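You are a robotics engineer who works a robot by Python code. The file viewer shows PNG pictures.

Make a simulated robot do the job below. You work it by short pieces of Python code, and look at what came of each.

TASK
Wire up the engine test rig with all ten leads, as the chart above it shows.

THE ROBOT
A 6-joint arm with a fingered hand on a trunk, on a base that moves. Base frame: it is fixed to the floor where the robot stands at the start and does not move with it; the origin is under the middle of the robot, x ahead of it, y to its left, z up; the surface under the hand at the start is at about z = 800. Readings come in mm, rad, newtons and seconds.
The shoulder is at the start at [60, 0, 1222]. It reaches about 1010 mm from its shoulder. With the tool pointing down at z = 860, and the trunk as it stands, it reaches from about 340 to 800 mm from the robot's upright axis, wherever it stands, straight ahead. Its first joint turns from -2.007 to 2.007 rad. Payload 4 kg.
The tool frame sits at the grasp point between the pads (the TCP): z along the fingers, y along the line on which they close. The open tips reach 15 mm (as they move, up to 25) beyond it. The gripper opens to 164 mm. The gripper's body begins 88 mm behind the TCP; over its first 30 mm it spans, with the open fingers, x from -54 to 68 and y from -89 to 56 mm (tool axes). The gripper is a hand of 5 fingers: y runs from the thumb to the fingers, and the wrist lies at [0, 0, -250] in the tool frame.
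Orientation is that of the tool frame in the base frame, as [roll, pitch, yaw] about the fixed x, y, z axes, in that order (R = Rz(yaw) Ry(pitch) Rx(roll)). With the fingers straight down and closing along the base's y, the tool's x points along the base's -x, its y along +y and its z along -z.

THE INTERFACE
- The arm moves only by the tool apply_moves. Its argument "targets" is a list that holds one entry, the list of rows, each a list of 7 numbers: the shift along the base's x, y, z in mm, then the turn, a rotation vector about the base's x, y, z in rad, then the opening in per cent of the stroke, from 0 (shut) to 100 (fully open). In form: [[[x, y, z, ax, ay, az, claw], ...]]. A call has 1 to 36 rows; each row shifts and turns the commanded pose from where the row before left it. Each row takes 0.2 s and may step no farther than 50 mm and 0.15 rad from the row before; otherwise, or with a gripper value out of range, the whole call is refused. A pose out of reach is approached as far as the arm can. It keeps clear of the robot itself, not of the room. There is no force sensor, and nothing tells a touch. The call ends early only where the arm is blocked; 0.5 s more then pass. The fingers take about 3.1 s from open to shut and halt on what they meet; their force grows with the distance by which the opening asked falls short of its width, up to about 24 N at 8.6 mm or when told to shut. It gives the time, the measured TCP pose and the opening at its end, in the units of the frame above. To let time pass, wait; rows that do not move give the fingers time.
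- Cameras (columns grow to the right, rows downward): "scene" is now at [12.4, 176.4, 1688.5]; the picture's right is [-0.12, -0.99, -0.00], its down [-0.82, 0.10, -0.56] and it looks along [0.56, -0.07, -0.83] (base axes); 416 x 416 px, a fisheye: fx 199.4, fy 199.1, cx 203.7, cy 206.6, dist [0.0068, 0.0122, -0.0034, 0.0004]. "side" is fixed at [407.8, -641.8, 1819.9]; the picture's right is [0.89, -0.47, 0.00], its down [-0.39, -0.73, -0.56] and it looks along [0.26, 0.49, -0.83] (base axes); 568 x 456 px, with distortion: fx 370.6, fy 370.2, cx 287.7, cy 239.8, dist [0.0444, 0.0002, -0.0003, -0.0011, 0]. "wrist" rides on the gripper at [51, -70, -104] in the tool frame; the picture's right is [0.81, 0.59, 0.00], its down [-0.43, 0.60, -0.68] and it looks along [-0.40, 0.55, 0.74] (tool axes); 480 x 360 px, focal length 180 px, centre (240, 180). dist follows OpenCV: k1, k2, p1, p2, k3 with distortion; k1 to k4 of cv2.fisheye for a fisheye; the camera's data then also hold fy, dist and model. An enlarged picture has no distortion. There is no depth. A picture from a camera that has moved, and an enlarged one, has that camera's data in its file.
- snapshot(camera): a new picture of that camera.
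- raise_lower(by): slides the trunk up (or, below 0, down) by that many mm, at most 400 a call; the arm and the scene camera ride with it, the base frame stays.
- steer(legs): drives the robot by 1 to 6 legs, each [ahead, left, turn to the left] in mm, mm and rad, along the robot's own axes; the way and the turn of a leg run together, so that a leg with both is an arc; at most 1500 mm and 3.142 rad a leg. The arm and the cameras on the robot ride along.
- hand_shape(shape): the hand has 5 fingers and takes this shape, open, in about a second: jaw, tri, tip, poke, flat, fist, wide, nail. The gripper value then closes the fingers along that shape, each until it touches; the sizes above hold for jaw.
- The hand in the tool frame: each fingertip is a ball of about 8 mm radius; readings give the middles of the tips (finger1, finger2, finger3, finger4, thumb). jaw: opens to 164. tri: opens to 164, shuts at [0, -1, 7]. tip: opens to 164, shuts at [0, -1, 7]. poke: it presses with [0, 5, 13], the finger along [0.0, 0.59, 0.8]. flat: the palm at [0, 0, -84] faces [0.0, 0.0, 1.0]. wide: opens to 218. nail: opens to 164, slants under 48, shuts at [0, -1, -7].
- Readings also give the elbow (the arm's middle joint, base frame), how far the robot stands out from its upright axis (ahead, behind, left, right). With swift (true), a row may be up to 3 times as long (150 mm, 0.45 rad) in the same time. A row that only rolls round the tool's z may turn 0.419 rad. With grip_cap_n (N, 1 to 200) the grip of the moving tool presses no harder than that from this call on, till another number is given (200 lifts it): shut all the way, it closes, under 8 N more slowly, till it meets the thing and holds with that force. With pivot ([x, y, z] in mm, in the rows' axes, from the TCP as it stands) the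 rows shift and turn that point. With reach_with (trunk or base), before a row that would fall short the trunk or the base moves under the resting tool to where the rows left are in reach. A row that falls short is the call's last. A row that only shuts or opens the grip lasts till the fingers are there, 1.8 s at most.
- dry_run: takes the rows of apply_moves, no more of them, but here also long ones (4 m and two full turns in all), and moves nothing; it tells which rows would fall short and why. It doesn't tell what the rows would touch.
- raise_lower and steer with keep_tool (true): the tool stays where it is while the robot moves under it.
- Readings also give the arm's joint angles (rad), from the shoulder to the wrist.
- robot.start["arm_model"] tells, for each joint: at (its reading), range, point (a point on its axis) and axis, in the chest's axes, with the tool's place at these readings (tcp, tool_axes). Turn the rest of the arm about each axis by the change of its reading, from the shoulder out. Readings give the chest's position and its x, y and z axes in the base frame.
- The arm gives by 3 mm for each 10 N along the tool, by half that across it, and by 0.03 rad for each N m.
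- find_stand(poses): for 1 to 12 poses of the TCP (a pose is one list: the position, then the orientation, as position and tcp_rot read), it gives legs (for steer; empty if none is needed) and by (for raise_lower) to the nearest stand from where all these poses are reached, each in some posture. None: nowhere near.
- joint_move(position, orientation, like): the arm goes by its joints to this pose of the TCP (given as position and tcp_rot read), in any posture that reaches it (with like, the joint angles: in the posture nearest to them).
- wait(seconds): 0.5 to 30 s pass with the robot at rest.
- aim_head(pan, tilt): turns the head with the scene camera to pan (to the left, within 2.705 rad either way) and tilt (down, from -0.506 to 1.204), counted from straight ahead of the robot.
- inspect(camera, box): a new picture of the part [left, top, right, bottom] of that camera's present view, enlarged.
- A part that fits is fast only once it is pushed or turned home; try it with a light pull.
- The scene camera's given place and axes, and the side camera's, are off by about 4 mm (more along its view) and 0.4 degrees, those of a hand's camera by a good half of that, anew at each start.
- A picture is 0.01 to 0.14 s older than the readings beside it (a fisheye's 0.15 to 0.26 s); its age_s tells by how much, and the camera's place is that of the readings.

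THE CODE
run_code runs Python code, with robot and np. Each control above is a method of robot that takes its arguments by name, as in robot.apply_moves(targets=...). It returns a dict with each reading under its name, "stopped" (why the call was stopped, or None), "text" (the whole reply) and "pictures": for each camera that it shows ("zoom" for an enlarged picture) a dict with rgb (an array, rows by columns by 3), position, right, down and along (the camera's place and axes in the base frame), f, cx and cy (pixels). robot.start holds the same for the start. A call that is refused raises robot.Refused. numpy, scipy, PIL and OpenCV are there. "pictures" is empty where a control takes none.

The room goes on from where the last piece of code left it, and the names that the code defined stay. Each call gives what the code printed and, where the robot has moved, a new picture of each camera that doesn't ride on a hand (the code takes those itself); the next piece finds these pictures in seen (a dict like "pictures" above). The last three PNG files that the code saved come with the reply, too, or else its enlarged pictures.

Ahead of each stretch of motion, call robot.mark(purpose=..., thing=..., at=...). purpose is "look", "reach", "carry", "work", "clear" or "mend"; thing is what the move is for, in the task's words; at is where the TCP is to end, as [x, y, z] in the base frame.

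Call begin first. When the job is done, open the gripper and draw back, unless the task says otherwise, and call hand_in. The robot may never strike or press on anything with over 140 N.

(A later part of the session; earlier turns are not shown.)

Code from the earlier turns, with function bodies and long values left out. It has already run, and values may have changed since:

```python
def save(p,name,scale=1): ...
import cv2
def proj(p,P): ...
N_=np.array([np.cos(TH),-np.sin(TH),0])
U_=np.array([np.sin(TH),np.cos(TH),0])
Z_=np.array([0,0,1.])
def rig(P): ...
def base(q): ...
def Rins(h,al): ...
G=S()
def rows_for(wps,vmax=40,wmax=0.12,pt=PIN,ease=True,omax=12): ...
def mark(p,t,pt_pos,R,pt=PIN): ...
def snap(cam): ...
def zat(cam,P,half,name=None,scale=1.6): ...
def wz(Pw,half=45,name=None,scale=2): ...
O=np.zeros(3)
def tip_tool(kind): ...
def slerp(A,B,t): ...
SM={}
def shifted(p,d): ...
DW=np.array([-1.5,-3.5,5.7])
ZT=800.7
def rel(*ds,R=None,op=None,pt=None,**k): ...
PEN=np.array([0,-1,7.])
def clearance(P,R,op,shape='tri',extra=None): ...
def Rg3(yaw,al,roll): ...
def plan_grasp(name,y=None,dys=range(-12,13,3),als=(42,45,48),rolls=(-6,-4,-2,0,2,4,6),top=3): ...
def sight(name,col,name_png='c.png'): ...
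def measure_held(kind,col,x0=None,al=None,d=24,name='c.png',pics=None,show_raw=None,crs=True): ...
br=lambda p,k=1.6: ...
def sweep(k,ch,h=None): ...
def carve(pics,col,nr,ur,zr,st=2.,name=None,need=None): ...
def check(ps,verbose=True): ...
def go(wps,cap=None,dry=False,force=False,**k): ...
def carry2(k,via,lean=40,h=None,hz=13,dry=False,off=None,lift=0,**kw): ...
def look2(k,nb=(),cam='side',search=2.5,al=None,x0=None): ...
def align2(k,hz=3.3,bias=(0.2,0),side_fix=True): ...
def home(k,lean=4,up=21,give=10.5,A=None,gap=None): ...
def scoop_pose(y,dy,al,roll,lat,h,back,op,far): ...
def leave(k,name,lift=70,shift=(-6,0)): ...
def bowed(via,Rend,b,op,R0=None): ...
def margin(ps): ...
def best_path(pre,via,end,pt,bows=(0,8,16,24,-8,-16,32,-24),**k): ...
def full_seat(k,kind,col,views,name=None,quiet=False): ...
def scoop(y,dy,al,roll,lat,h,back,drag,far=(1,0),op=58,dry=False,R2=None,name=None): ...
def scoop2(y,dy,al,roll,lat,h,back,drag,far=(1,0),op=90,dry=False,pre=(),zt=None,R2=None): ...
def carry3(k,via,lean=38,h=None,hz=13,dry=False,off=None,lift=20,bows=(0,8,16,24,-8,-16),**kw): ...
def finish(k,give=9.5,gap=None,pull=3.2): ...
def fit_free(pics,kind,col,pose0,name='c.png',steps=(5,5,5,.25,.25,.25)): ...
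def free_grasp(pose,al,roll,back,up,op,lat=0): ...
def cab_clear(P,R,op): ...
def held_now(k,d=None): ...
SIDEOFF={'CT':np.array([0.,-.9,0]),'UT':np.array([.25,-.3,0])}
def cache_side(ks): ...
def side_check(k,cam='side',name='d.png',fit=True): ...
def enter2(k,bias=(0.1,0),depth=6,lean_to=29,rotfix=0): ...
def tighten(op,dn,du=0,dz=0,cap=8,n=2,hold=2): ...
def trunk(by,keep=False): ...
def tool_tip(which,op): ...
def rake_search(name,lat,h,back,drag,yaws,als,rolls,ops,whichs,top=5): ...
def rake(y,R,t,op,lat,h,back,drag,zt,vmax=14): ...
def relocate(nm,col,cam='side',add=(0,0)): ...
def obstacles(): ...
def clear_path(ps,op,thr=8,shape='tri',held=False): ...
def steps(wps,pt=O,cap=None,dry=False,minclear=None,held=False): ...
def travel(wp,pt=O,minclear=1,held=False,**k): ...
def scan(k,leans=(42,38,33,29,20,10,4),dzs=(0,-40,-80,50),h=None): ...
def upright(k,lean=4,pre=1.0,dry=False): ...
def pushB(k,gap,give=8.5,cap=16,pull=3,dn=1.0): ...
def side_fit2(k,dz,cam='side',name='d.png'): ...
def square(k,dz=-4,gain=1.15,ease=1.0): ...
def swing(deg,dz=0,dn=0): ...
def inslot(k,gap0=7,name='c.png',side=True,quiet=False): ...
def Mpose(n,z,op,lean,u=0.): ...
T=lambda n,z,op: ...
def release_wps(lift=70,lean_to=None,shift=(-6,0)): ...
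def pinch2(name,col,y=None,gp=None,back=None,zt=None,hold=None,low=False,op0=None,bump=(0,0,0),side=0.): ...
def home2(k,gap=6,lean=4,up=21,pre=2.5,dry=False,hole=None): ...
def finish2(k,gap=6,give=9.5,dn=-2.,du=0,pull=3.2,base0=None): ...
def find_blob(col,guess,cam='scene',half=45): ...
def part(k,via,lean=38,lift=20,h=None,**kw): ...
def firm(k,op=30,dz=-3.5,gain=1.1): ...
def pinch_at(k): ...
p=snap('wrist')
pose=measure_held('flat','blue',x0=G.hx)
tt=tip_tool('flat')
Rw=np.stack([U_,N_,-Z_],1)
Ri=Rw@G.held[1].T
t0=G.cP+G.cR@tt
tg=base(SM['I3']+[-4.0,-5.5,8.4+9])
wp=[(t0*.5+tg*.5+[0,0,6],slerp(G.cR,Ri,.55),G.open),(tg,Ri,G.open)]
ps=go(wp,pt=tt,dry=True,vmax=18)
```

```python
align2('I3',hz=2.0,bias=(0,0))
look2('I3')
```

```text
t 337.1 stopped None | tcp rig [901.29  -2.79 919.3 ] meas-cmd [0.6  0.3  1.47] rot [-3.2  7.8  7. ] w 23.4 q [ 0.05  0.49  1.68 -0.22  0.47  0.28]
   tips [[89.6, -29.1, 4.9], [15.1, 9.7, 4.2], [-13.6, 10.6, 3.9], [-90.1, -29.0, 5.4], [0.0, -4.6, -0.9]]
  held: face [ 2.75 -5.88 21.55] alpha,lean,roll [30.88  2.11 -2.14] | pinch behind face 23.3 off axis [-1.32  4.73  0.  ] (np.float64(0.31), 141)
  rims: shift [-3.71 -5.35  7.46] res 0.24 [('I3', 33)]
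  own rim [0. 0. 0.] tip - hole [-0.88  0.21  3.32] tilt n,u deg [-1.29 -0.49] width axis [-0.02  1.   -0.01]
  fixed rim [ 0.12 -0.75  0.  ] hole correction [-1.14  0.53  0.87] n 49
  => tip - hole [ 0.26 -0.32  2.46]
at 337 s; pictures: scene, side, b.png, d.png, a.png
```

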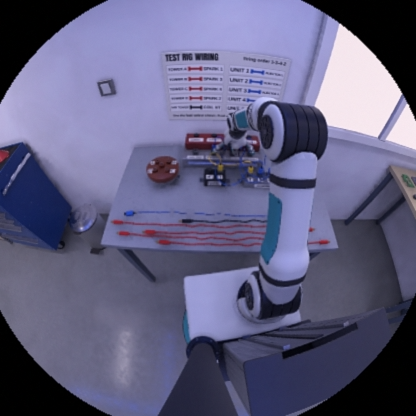

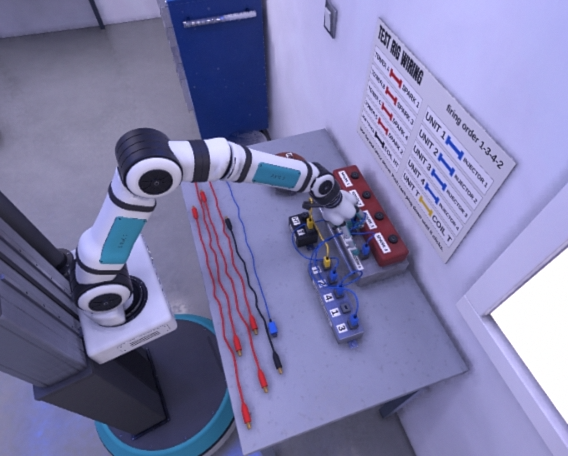

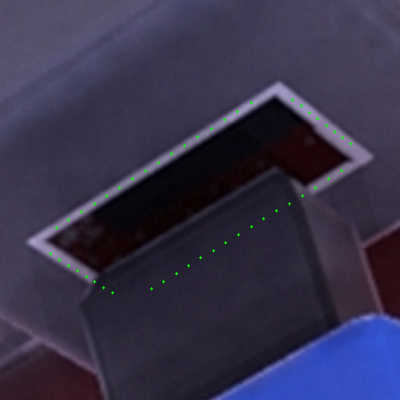

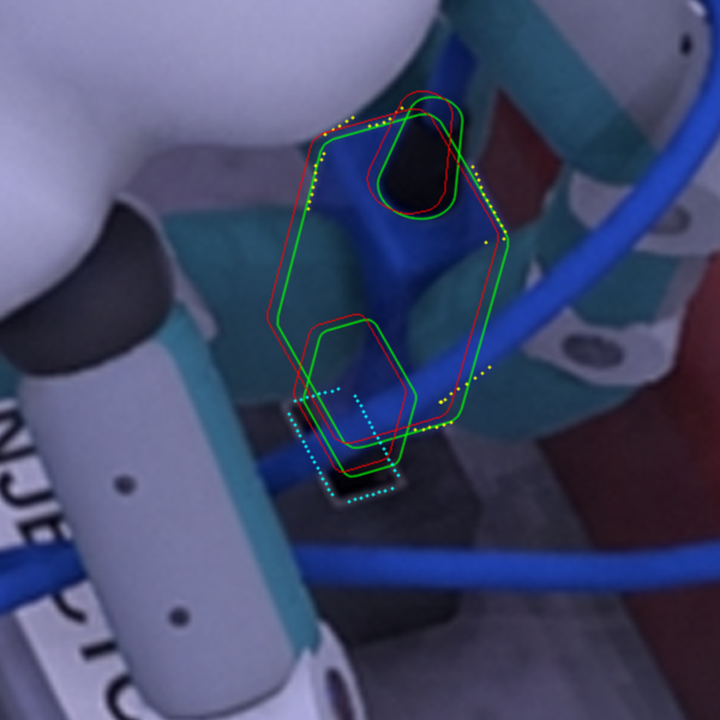

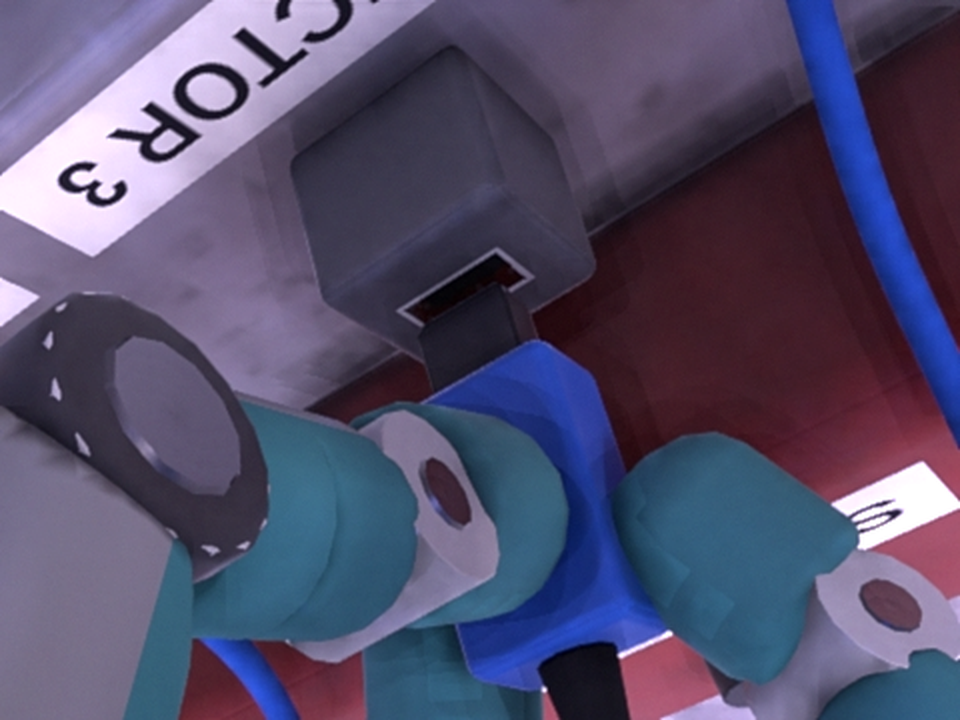

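```python
G.mc0=0.6; z0=G.P[2]; mark('work',G.thing,G.cP-[0,0,13],G.cR,O)
rel([0,.1,-3.5],[-.2,0,-3.5],[-.6,0,-3.6],pt=PEN,vmax=3.7,ease=False); print(z0-G.P[2],(G.P-G.cP)[2]-G.mc0)
inslot('I3',5.5)
G.A1=wz(base(G.hole+[0,0,6]),34); save(br(G.A1),'a.png',1.5)
```

```text
t 338.2 stopped None | tcp rig [900.73  -4.39 911.1 ] meas-cmd [ 0.84 -1.41  3.87] rot [-3.3  2.9  8.2] w 21.8 q [ 0.05  0.5   1.69 -0.23  0.44  0.29]
   tips [[89.6, -29.3, 4.7], [15.1, 10.6, 4.1], [-13.6, 10.6, 3.9], [-90.1, -29.0, 5.4], [0.5, -2.9, -0.7]]
8.199999999999932 3.2712294189095927
  tips in the plug (left, back, above face): [[13.2, 4.2, 22.5], [-15.4, 3.8, 23.5], [-1.3, -10.0, 20.0]]
   I3 gap 5.7 n 0.5 u 0.1 top back 1.3 top right -0.9 yaw -0.6 depth 0.1 0.41 [71, 60] rim [-4.67 -5.38  5.98] 29
at 338 s; pictures: scene, side, b.png, c.png, a.png
```

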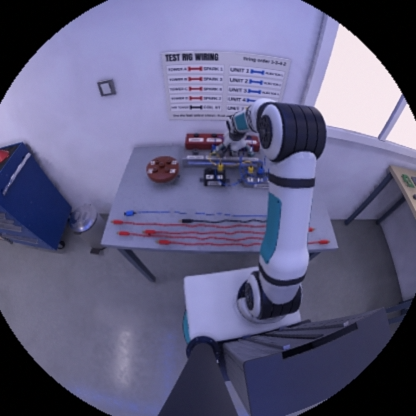

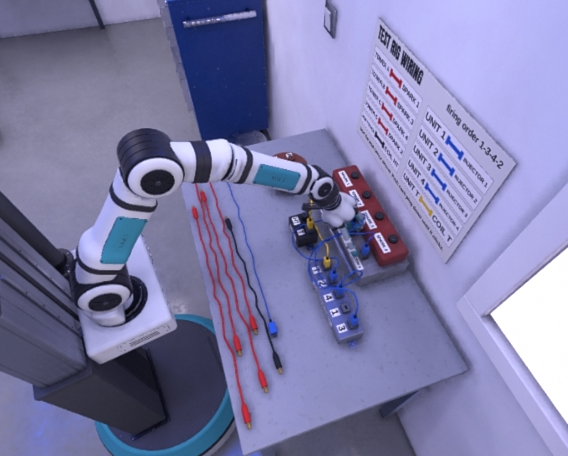

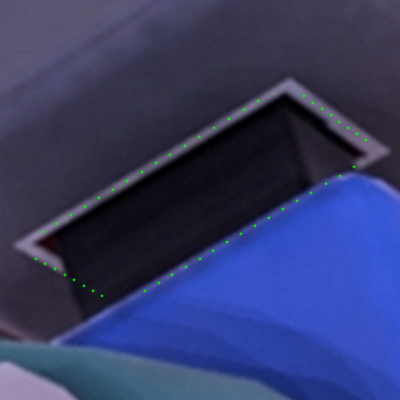

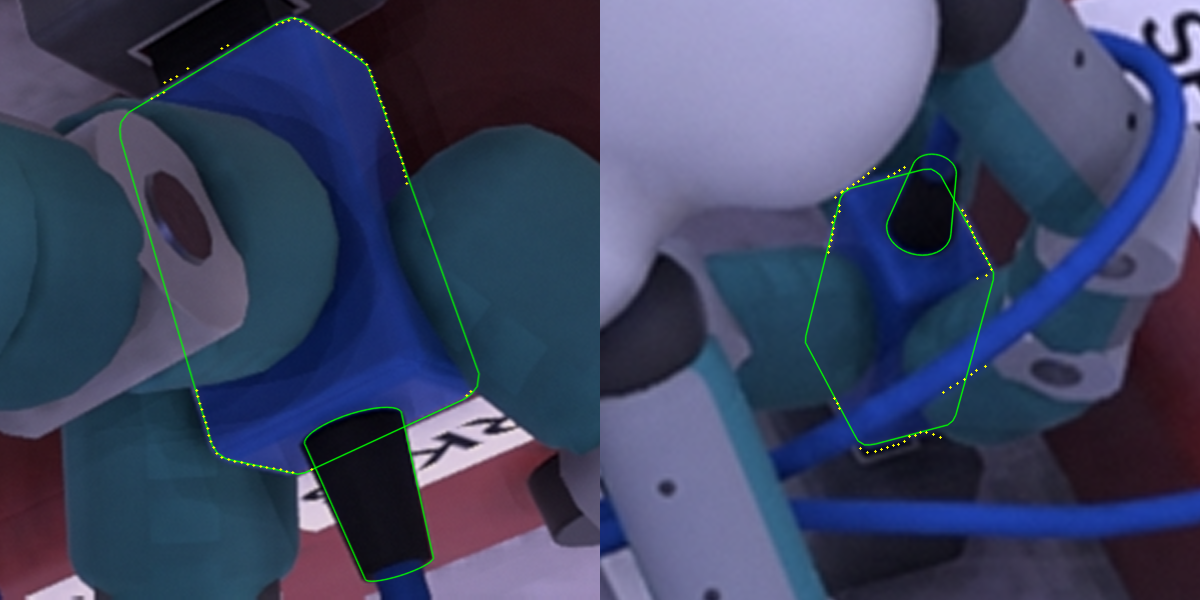

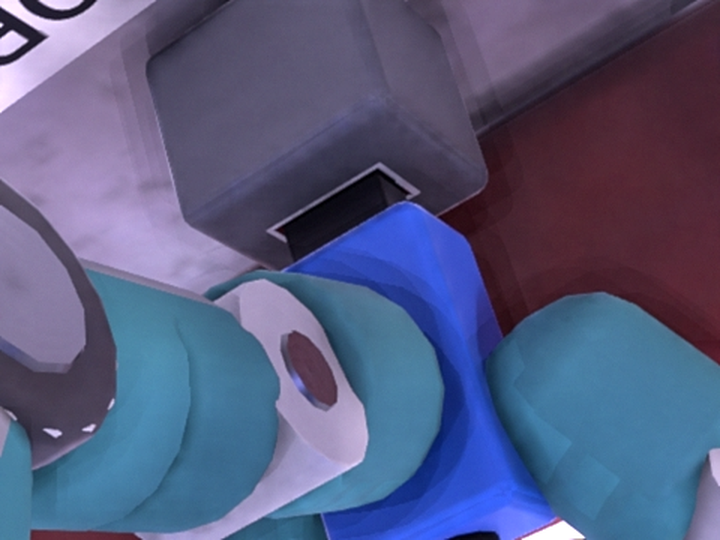

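```python
z0=G.P[2]
rel([-1.3,0,-3],[-1.3,0,-3],pt=PEN,vmax=3.4,ease=False); print(z0-G.P[2],(G.P-G.cP)[2]-G.mc0)
inslot('I3',3)
G.A2=wz(base(G.hole+[0,0,2]),34); save(br(G.A2),'a.png',1.5)
```

```text
t 339.0 stopped None | tcp rig [897.47  -1.66 905.9 ] meas-cmd [0.18 1.32 4.67] rot [-4.5 -3.1  6.5] w 20.7 q [ 0.05  0.5   1.71 -0.24  0.42  0.3 ]
   tips [[88.6, -29.0, 4.6], [15.1, 10.6, 4.1], [-13.7, 8.7, 3.8], [-90.1, -29.0, 5.4], [-0.1, -1.8, -1.7]]
5.2000000000000455 4.071229418909548
  tips in the plug (left, back, above face): [[13.2, 2.8, 21.0], [-15.6, 0.8, 20.2], [-1.9, -10.9, 19.6]]
   I3 gap 3.6 n 0.7 u 0.2 top back 0.7 top right -2.8 yaw -0.8 depth 3.1 0.43 [77, 53] rim [-5.79 -6.15  4.03] 23
at 339 s; pictures: scene, side, b.png, c.png, a.png
```

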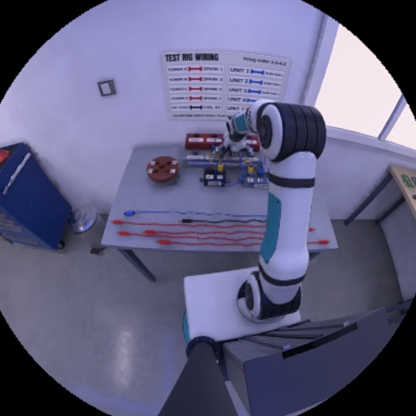

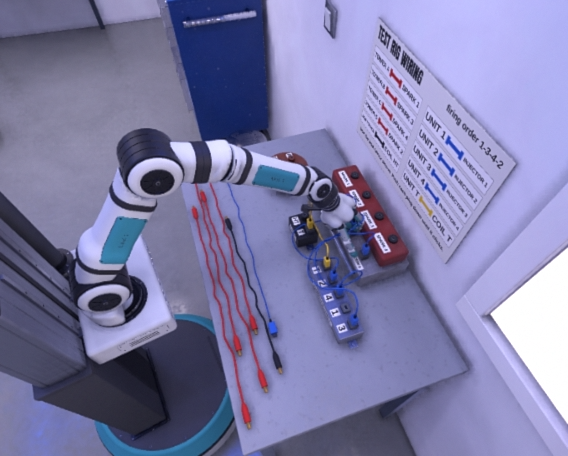

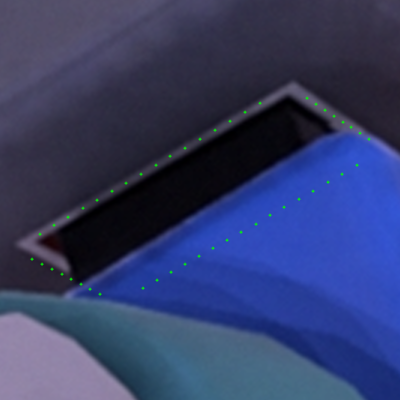

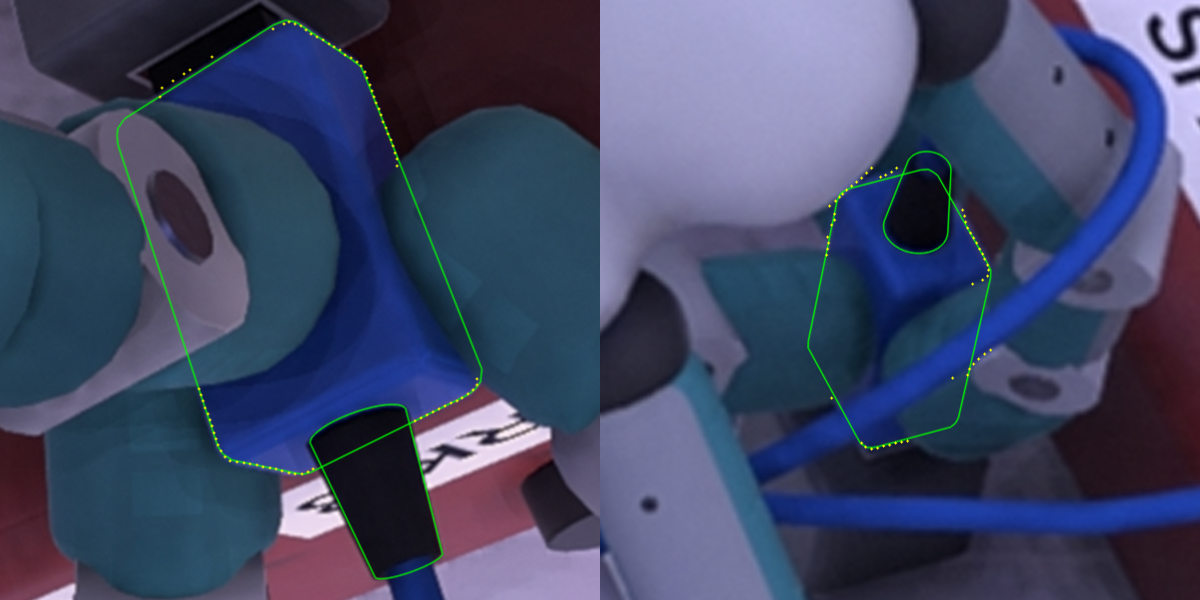

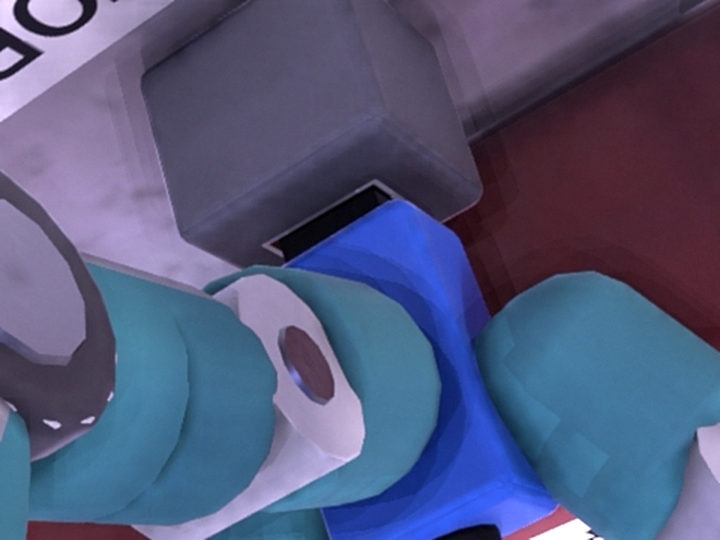

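```python
z0=G.P[2]
rel([-1.5,-.6,-3.4],[-1.5,-.2,-3.4],pt=PEN,vmax=3.9,ease=False); print(z0-G.P[2],(G.P-G.cP)[2]-G.mc0)
inslot('I3',1)
G.A2=wz(base(G.hole+[0,0,0]),34); save(br(G.A2),'a.png',1.5)
```

```text
t 339.7 stopped None | tcp rig [897.34  -1.48 901.5 ] meas-cmd [3.05 2.31 7.07] rot [-1.5 -5.2  7.5] w 20.2 q [ 0.05  0.5   1.72 -0.25  0.41  0.31]
   tips [[88.6, -29.0, 4.6], [15.1, 11.5, 6.3], [-13.8, 7.9, 2.7], [-90.1, -29.0, 5.4], [-0.2, -0.4, -3.0]]
4.399999999999977 6.471229418909411
  no rim
  tips in the plug (left, back, above face): [[13.5, 3.2, 17.8], [-15.4, -1.7, 19.9], [-1.8, -11.8, 20.1]]
   I3 gap -0.9 n -1.3 u -0.8 top back 0.5 top right -1.0 yaw -1.1 depth 1.8 0.36 [90, 47] rim [-5.22 -5.45  3.04] 1
at 340 s; pictures: scene, side, b.png, c.png, a.png
```

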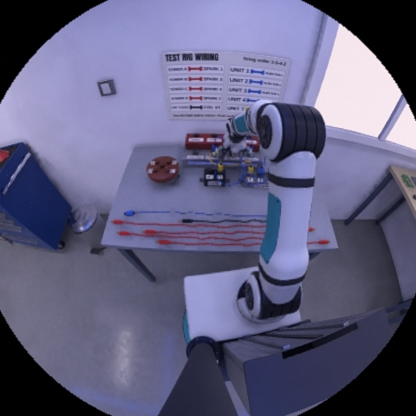

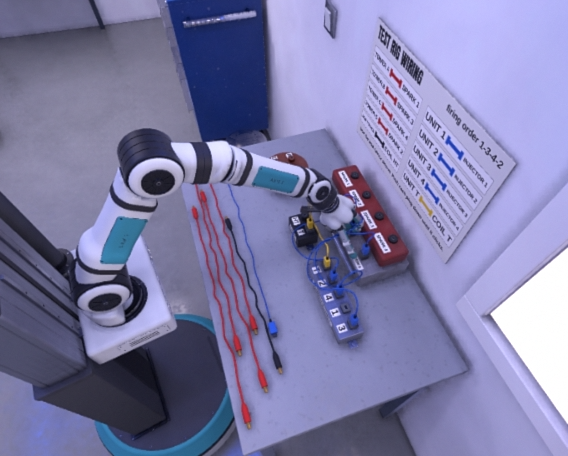

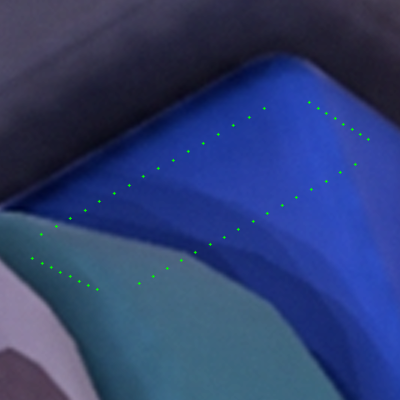

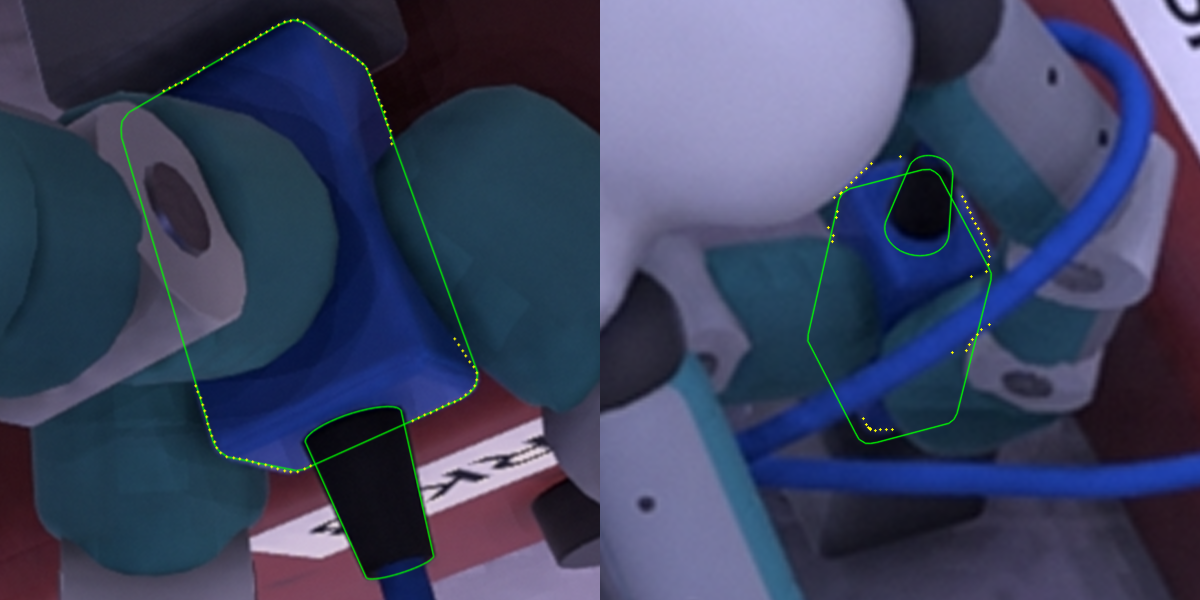

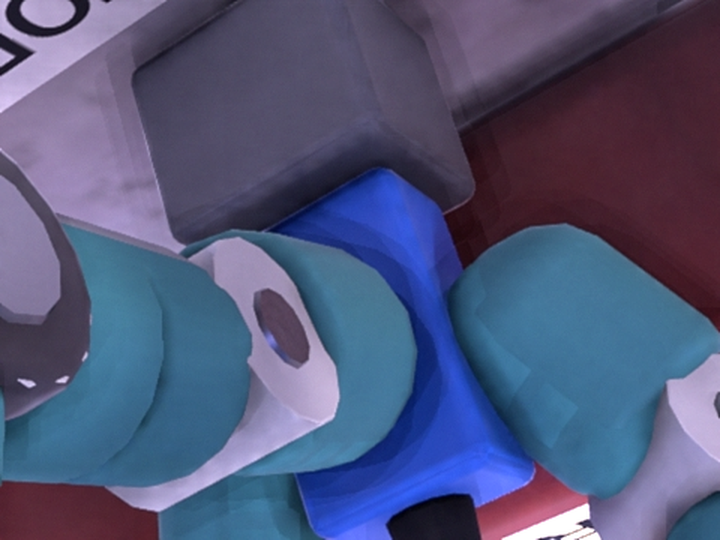

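```python
z1=G.P[2]; rel([1.2,0,5],[1,0,4.3],pt=PEN,vmax=9,ease=False); print('came up',G.P[2]-z1,'pull',G.mc0-(G.P-G.cP)[2])
A3=wz(base(G.hole+[0,0,4]),34); save(np.hstack([br(G.A2),br(A3)]),'a.png',1.5)
```

```text
t 340.6 stopped None | tcp rig [899.57  -3.46 902.7 ] meas-cmd [ 3.08  0.33 -1.03] rot [-3.2  9.8  6.9] w 19.1 q [ 0.05  0.5   1.71 -0.24  0.43  0.3 ]
   tips [[88.6, -29.0, 4.6], [16.1, 10.7, 6.3], [-13.9, 6.7, 3.8], [-90.1, -29.0, 5.4], [0.4, -1.2, -2.1]]
came up 1.2000000000000455 pull 1.6287705810904982
at 341 s; pictures: scene, side, a.png
```

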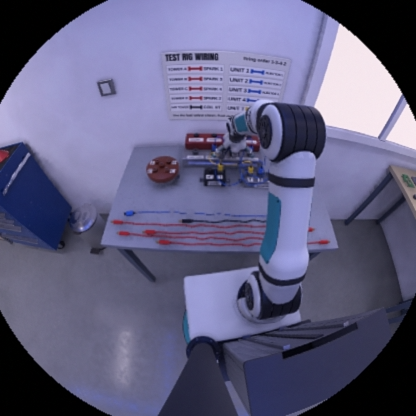

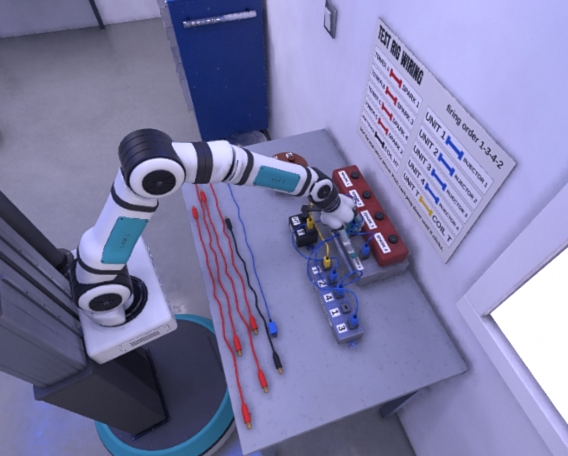

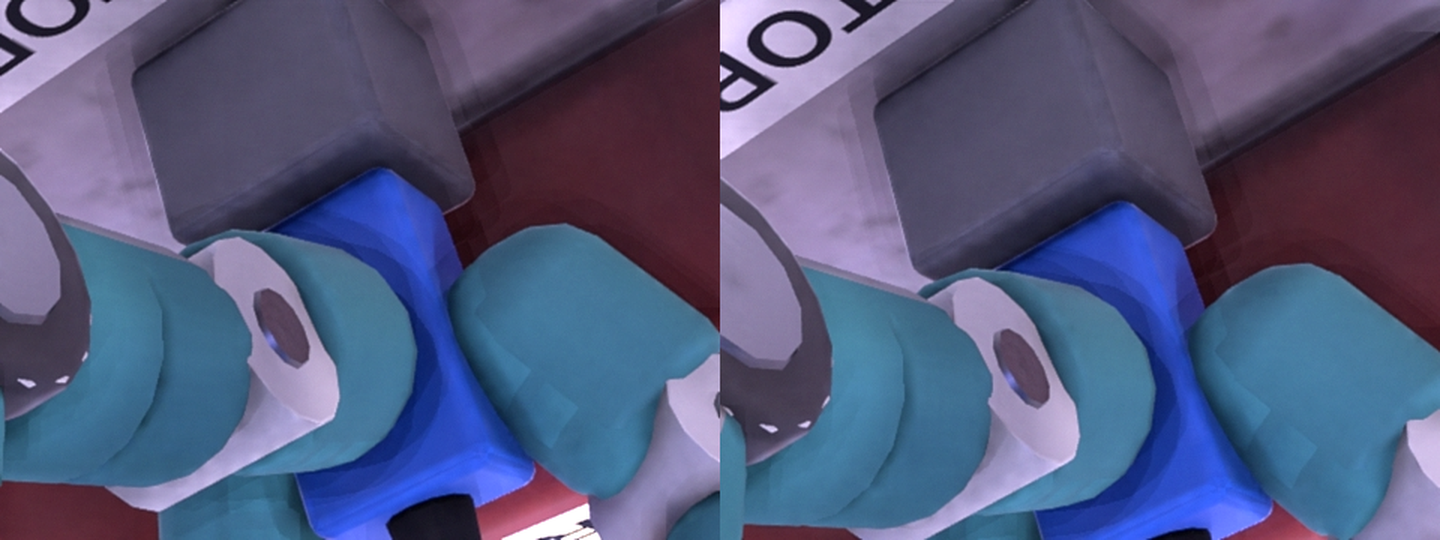

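```python
def leave2(k,name,end=(-55,0,85)):
    R0=G.cR; p=G.cP; fw=rig(-G.h); v=lambda d,z:base(fw*d+[0,0,z])
    wp=[(p+v(1,-1),R0,18),(p+v(-1,-1),R0,30),(p+v(-5,-1),R0,42),(p+v(-10,2),R0,52),(p+v(-22,18),R0,57),(p+v(-38,48),R0,58),(p+base(end),R0,58)]
    G.plugged[k]=name; rows,ps=rows_for(wp,pt=O,vmax=26,omax=11,ease=False); m=clear_path(ps[3:],[r[6]*1.64 for r in rows[3:]],thr=4)
    mark('clear',G.thing,wp[-1][0],R0,O); go(wp,pt=O,vmax=26,omax=11,ease=False)
leave2('I3','b3L')
full_seat('I3','flat','blue',[(shifted(zat('side',base(SM['I3']+[0,0,15]),38),-SIDEOFF['I3']),[])],'a.png');
zat('side',base([830,-60,900]),70,'s2.png');
relocate('b4R','blue'); print(G.lying['b4R']); gp=plan_grasp('b4R')
```

```text
near: {'f2-plugI3': (-4.9, 0), 'f2-bootI3': (2.6, 0), 'f3-plugI3': (3.7, 0)}
t 343.3 stopped None | tcp rig [841.49  -2.9  989.1 ] meas-cmd [0.01 0.89 0.37] rot [-4.2  7.9  8. ] w 59.3 q [ 0.04  0.26  1.83 -0.2   0.55  0.26]
   tips [[113.0, -36.1, -10.9], [21.9, 29.4, 6.9], [-25.1, 33.9, 6.7], [-111.2, -36.0, -8.9], [-0.2, -36.9, 7.1]]
   I3 gap -0.1 n 0.2 u -0.1 tilts 0.3 2.2 yaw -0.6 0.09 [98]
  plug [ 582.45 -216.83  807.8 ] yaw deg -91.8 res 0.17 n 71
(np.float64(582.4487383704272), np.float64(-216.83257351794174), np.float64(-1.6016949797410303), 'flat')
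   4.7 (-12, 42, 0, {})
   4.6 (-12, 45, 0, {})
   4.2 (-12, 48, 0, {})
at 343 s; pictures: scene, side, a.png, s2.png, c.png
```

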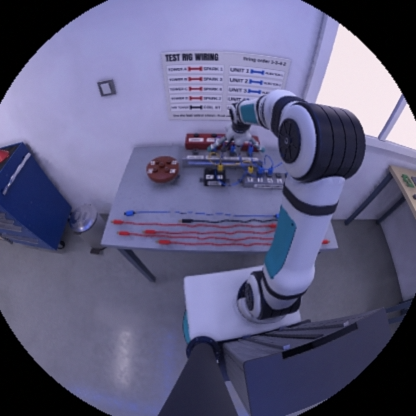

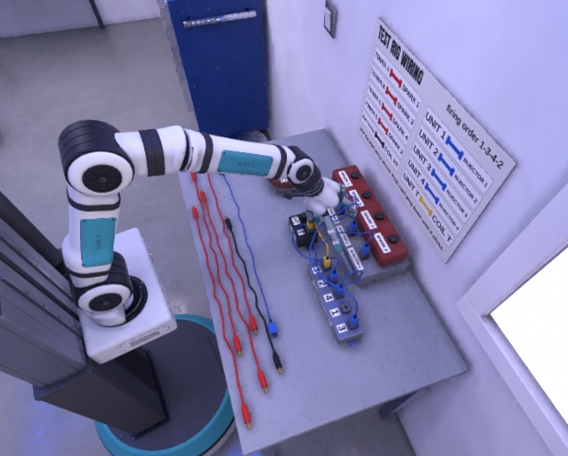

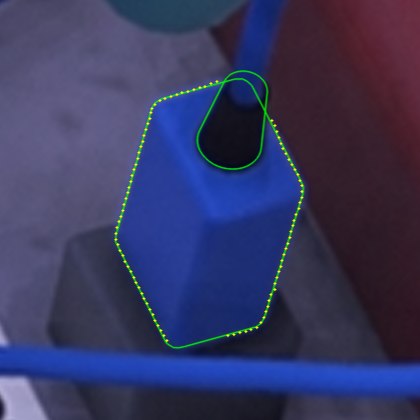

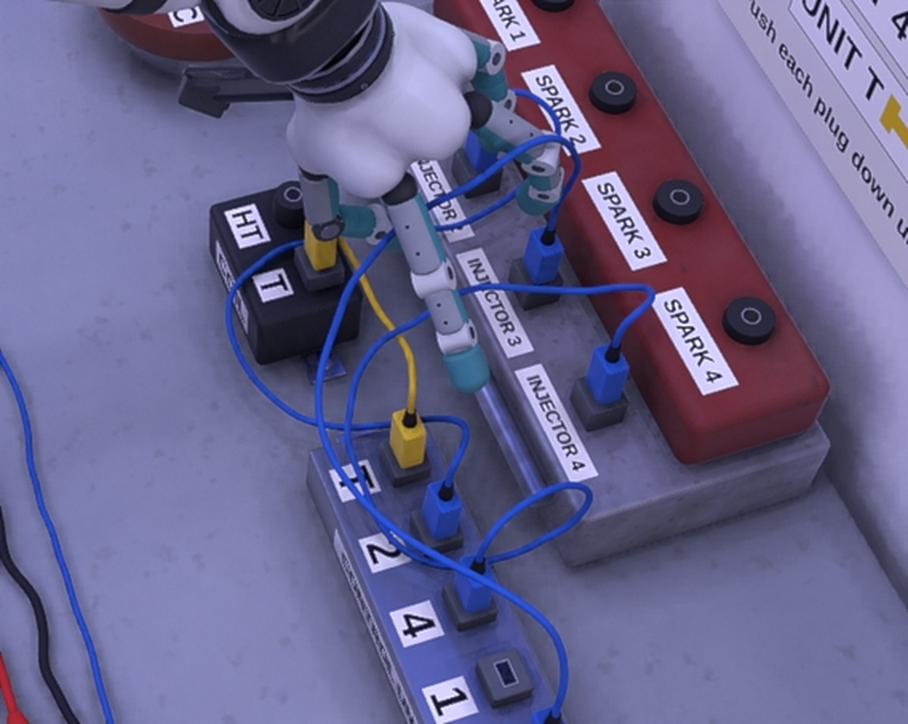

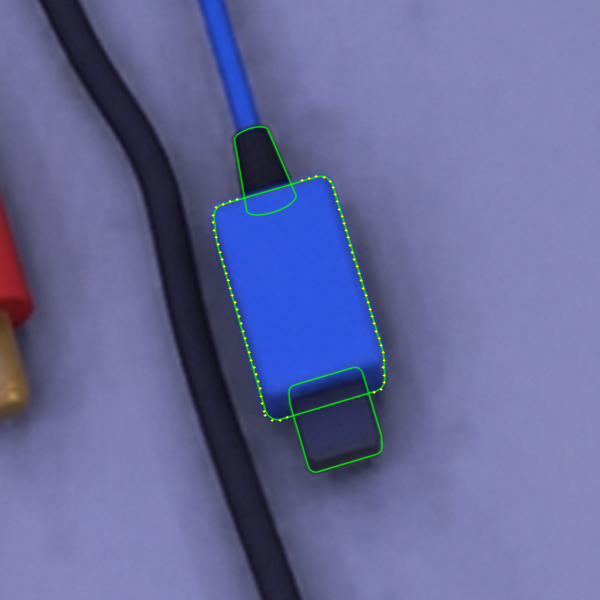

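```python
p=snap('wrist'); save(br(p,1.4),'w.png',2)
zat('side',base([880,-20,975]),26,'s2.png'); zat('scene',base([870,-20,960]),26,'s.png');
```

```text
at 343 s; pictures: w.png, s2.png, s.png
```

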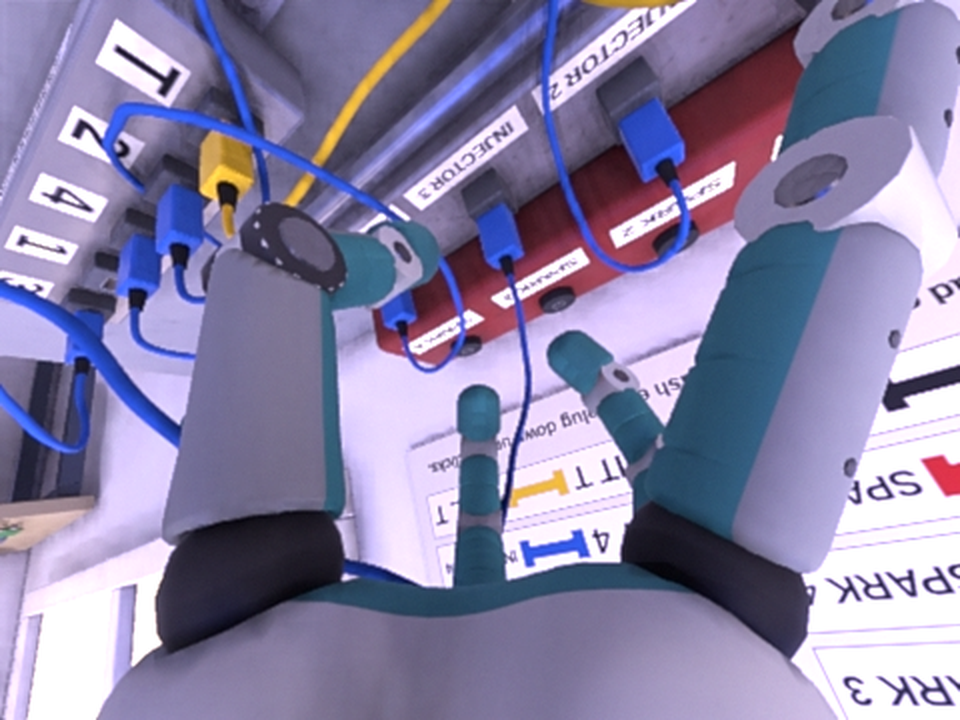

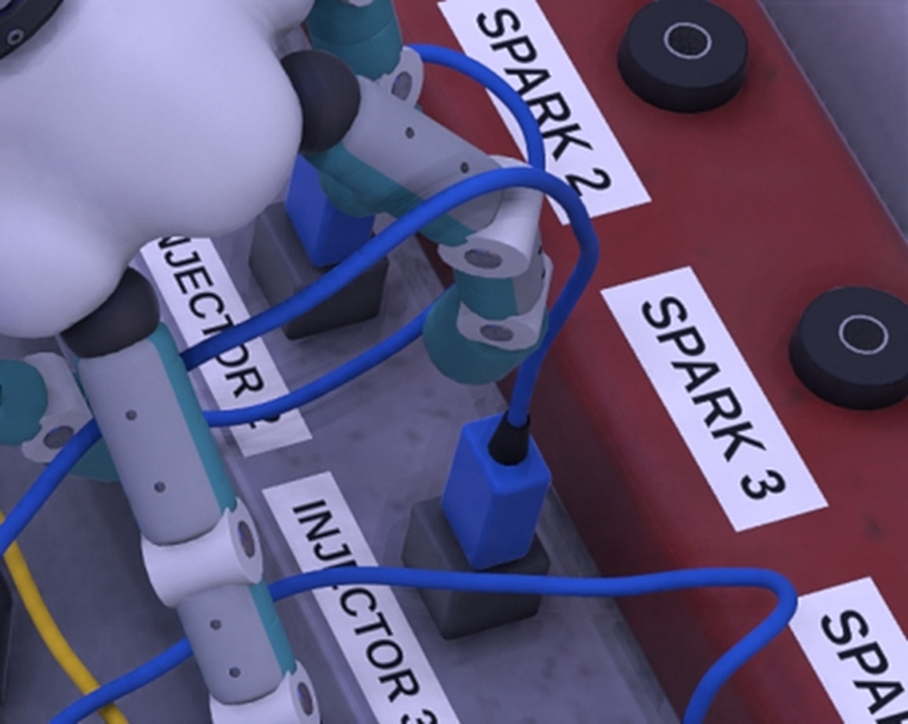

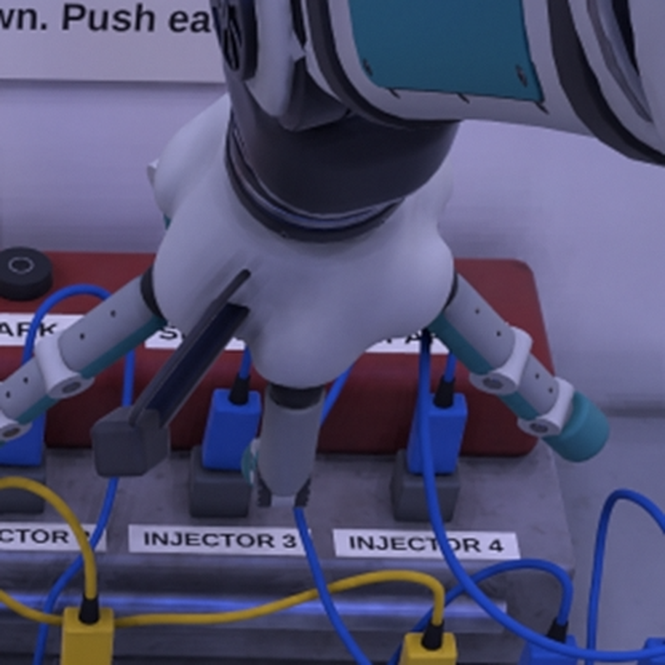

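```python
R1=Rins(-N_,2); mark('clear',G.thing,G.cP+base([-75,0,-8]),R1,O)
go([(G.cP+base([-35,2,-8]),slerp(G.cR,R1,.5),58),(G.cP+base([-80,4,-6]),R1,58)],pt=O,vmax=25)
zat('side',base([830,-20,960]),45,'s2.png'); p=snap('wrist'); save(br(p,1.4),'w.png',2)
```

```text
t 345.0 stopped None | tcp rig [762.5    1.28 983.4 ] meas-cmd [1.02 1.07 0.67] rot [-1.   1.3 -1.1] w 57.0 q [ 0.07  0.32  1.68 -0.    1.11  0.09]
   tips [[113.0, -36.1, -10.9], [21.9, 29.4, 6.9], [-22.2, 30.2, 6.0], [-111.2, -36.0, -8.9], [-0.2, -36.9, 7.1]]
at 345 s; pictures: scene, side, s2.png, w.png
```

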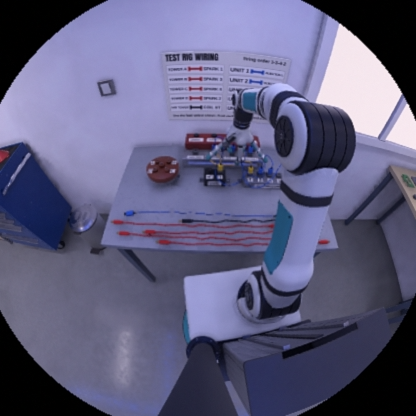

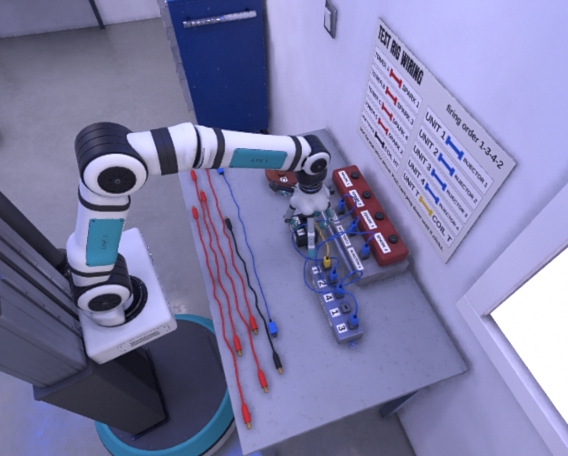

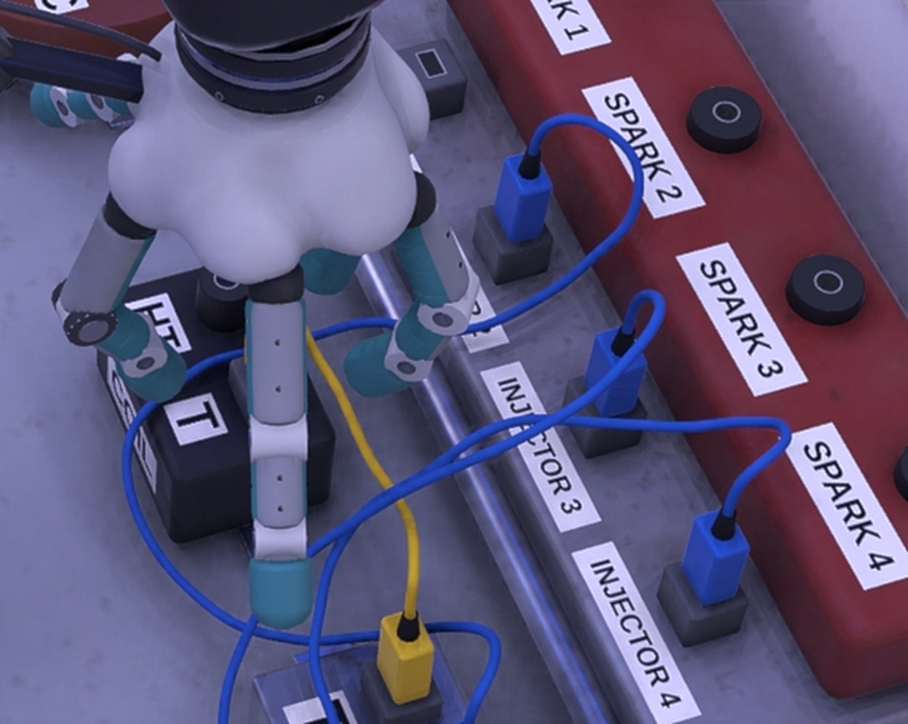

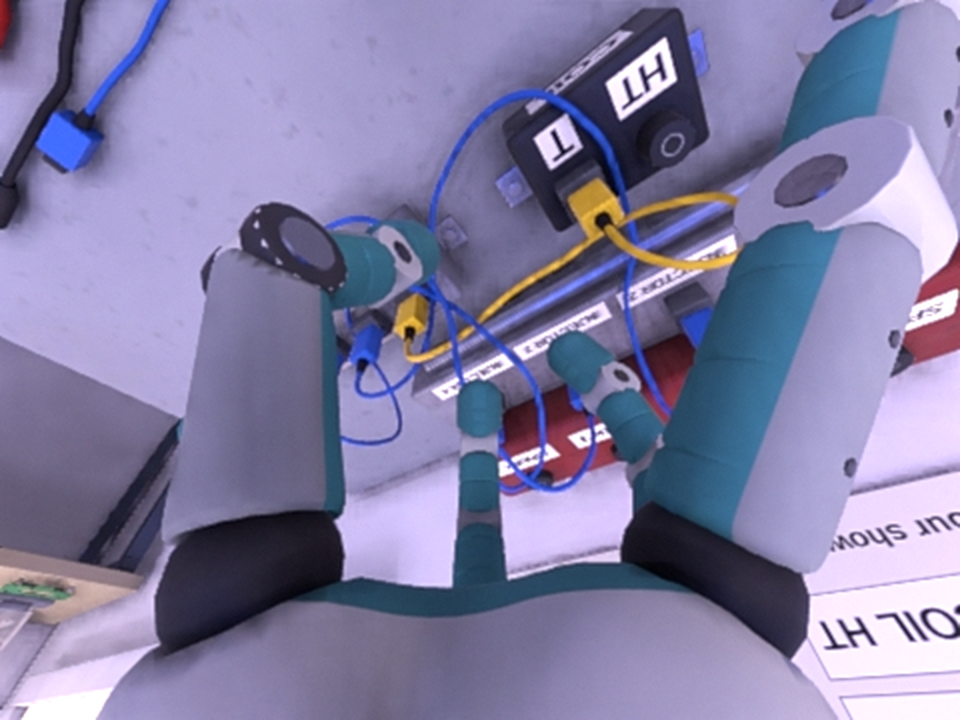

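```python
def local(cam,n0,u0,half=70,z=804,s=5,name='t.png',pic=None,marks=()):
    p=pic if pic is not None else shifted(zat(cam,base([n0,u0,z]),int(half*(.42 if cam=='side' else .25))+4),DW)
    g=np.arange(half,-half,-1/s); Nn,Uu=np.meshgrid(n0+g,u0+g,indexing='ij'); uv=proj(p,base(np.stack([Nn,Uu,Nn*0+z],-1).reshape(-1,3))).reshape(len(g),len(g),2).astype(np.float32)
    im=cv2.remap(br(p,1.25),uv[...,0]-.5,uv[...,1]-.5,cv2.INTER_CUBIC); px=lambda n,u:(int((u0+half-u)*s),int((n0+half-n)*s))
    for v in range(int(n0-half)//10*10,int(n0+half)+1,10):
        for w in range(int(u0-half)//10*10,int(u0+half)+1,10): cv2.circle(im,px(v,w),1,(255,255,0),-1)
        if v%20==0: cv2.putText(im,str(v),(2,px(v,0)[1]+4),0,.42,(255,255,0),1)
    for w in range(int(u0-half)//20*20,int(u0+half)+1,20): cv2.putText(im,str(w),(px(0,w)[0]-14,12),0,.42,(255,255,0),1)
    for n,u,r in marks: cv2.circle(im,px(n,u),int(r*s),(0,255,0),1)
    save(im,name); return im
local('side',580,-190,70);
```

```text
at 345 s; pictures: t.png
```

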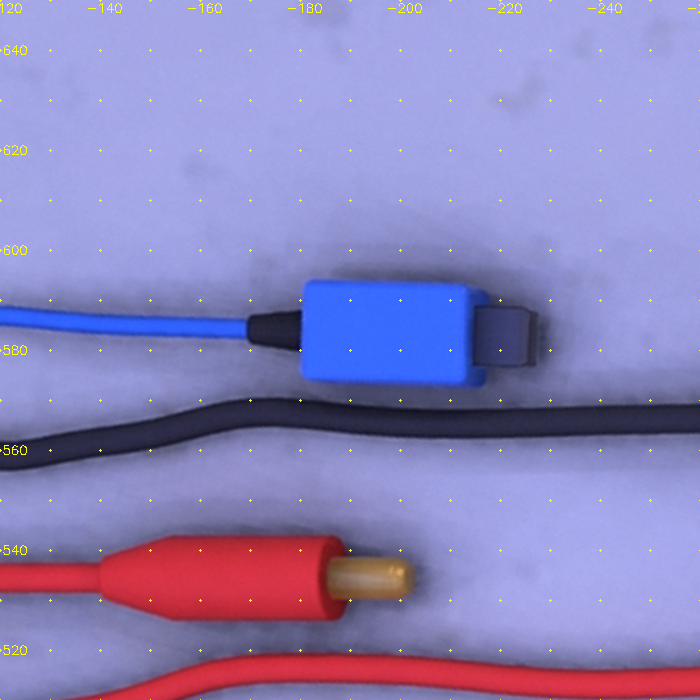

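```python
G.thing='blue lead for UNIT 1 - INJECTOR 1'; G.target='b4R'
R=Rg3(np.radians(-92),43,0); t=tool_tip('f2',58); spot=base([574.5,-171,ZT+8])
wp=[(base([690,-45,975]),slerp(G.cR,R,.3),58),(base([615,-150,905]),slerp(G.cR,R,.85),58),(spot+[0,0,26]-R@t,R,58)]
print({'-'.join(k):round(float(v),1) for k,v in clearance(spot-R@t,R,58).items() if v<8})
mark('reach',G.thing,spot,R,t); travel(wp,pt=O)
y=sight('b4R','blue')
```

```text
{'f3-table': -0.0, 'f2-table': -0.0}
  rows 16 q end [ 0.05  0.32  2.31 -1.04  1.   -0.62] min|J6| 1.0 max step 0.11
t 348.7 stopped None | tcp rig [ 597.54 -186.37  862.1 ] meas-cmd [1.83 0.67 0.73] rot [-3.2  2.1  1. ] w 57.0 q [ 0.04  0.31  2.31 -1.03  1.   -0.63]
   tips [[113.0, -36.1, -10.9], [21.9, 29.4, 6.9], [-22.2, 30.2, 6.0], [-111.2, -36.0, -8.9], [-0.2, -36.9, 7.1]]
  plug [ 582.2  -214.94  808.23] yaw deg -91.8 res 0.1 n 123
at 349 s; pictures: scene, side, a.png, c.png
```

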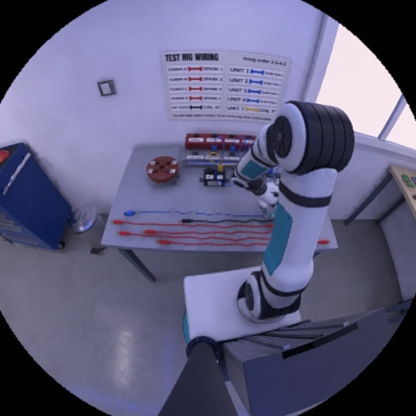

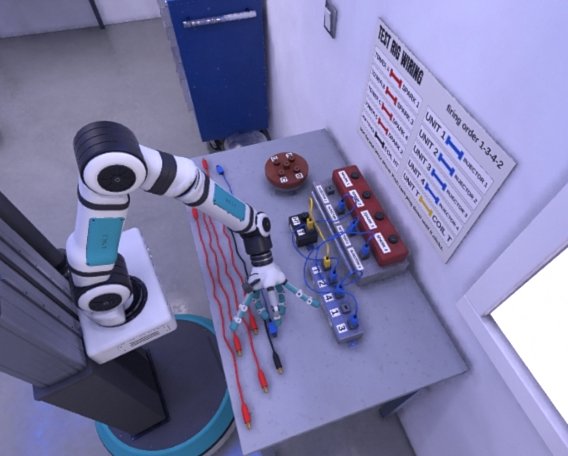

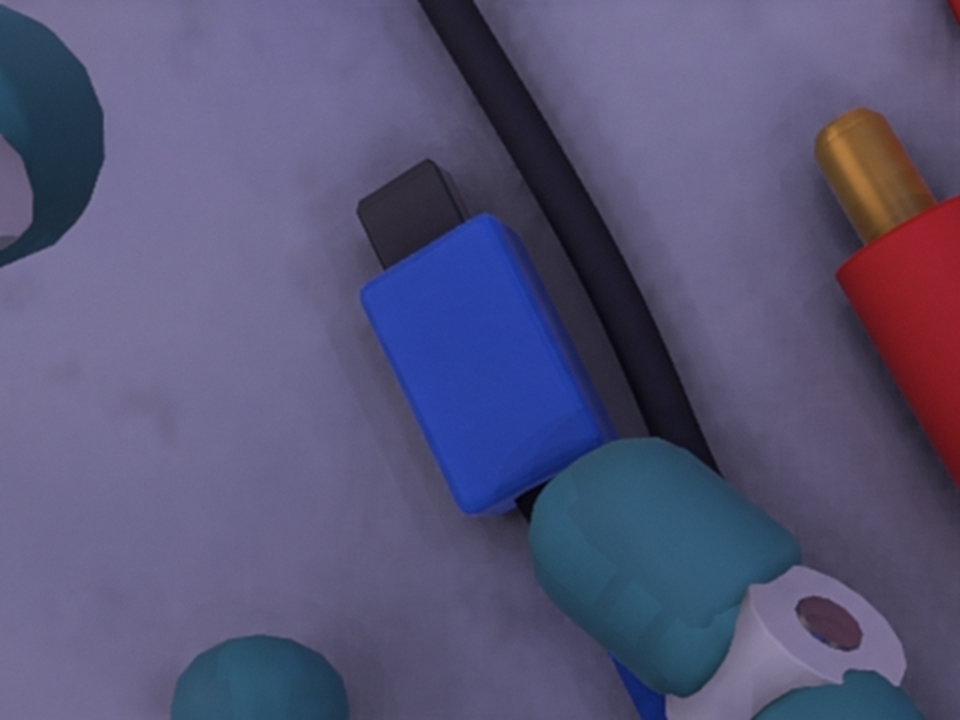

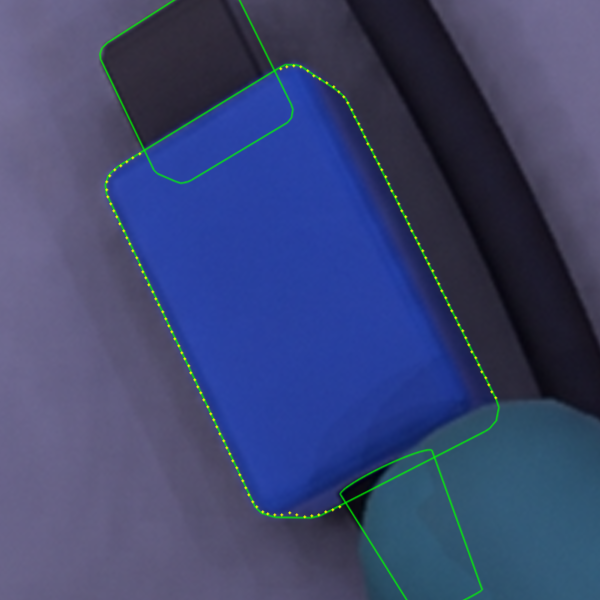

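```python
spot=base([574.6,-171.8,ZT+8.0]); op=58
mark('work',G.thing,spot+25*N_,R,t)
wps=[(spot+[0,0,14],R,op),(spot+[0,0,5],R,op),(spot+[0,0,2.5]+.8*N_,R,op),(spot+3*N_+[0,0,.5],R,op),(spot+9*N_,R,op),(spot+18*N_,R,op),(spot+24*N_,R,op)]
steps(wps,pt=t)
G.lying['b4R']=(606,-215,-1.6,'flat'); y=sight('b4R','blue'); p=snap('wrist'); save(br(p,1.3),'w.png',2)
```

```text
t 350.6 stopped None | tcp rig [ 619.18 -187.55  837.4 ] meas-cmd [-0.63  0.29  2.03] rot [ 2.1 11.9  2. ] w 57.9 q [ 0.05  0.43  2.23 -1.05  0.98 -0.6 ]
   tips [[113.0, -36.1, -10.9], [22.1, 27.3, 6.3], [-22.2, 30.2, 6.0], [-111.2, -36.0, -8.9], [-0.2, -36.9, 7.1]]
  plug [ 602.71 -214.28  808.35] yaw deg -95.0 res 0.12 n 149
at 351 s; pictures: scene, side, a.png, c.png, w.png
```

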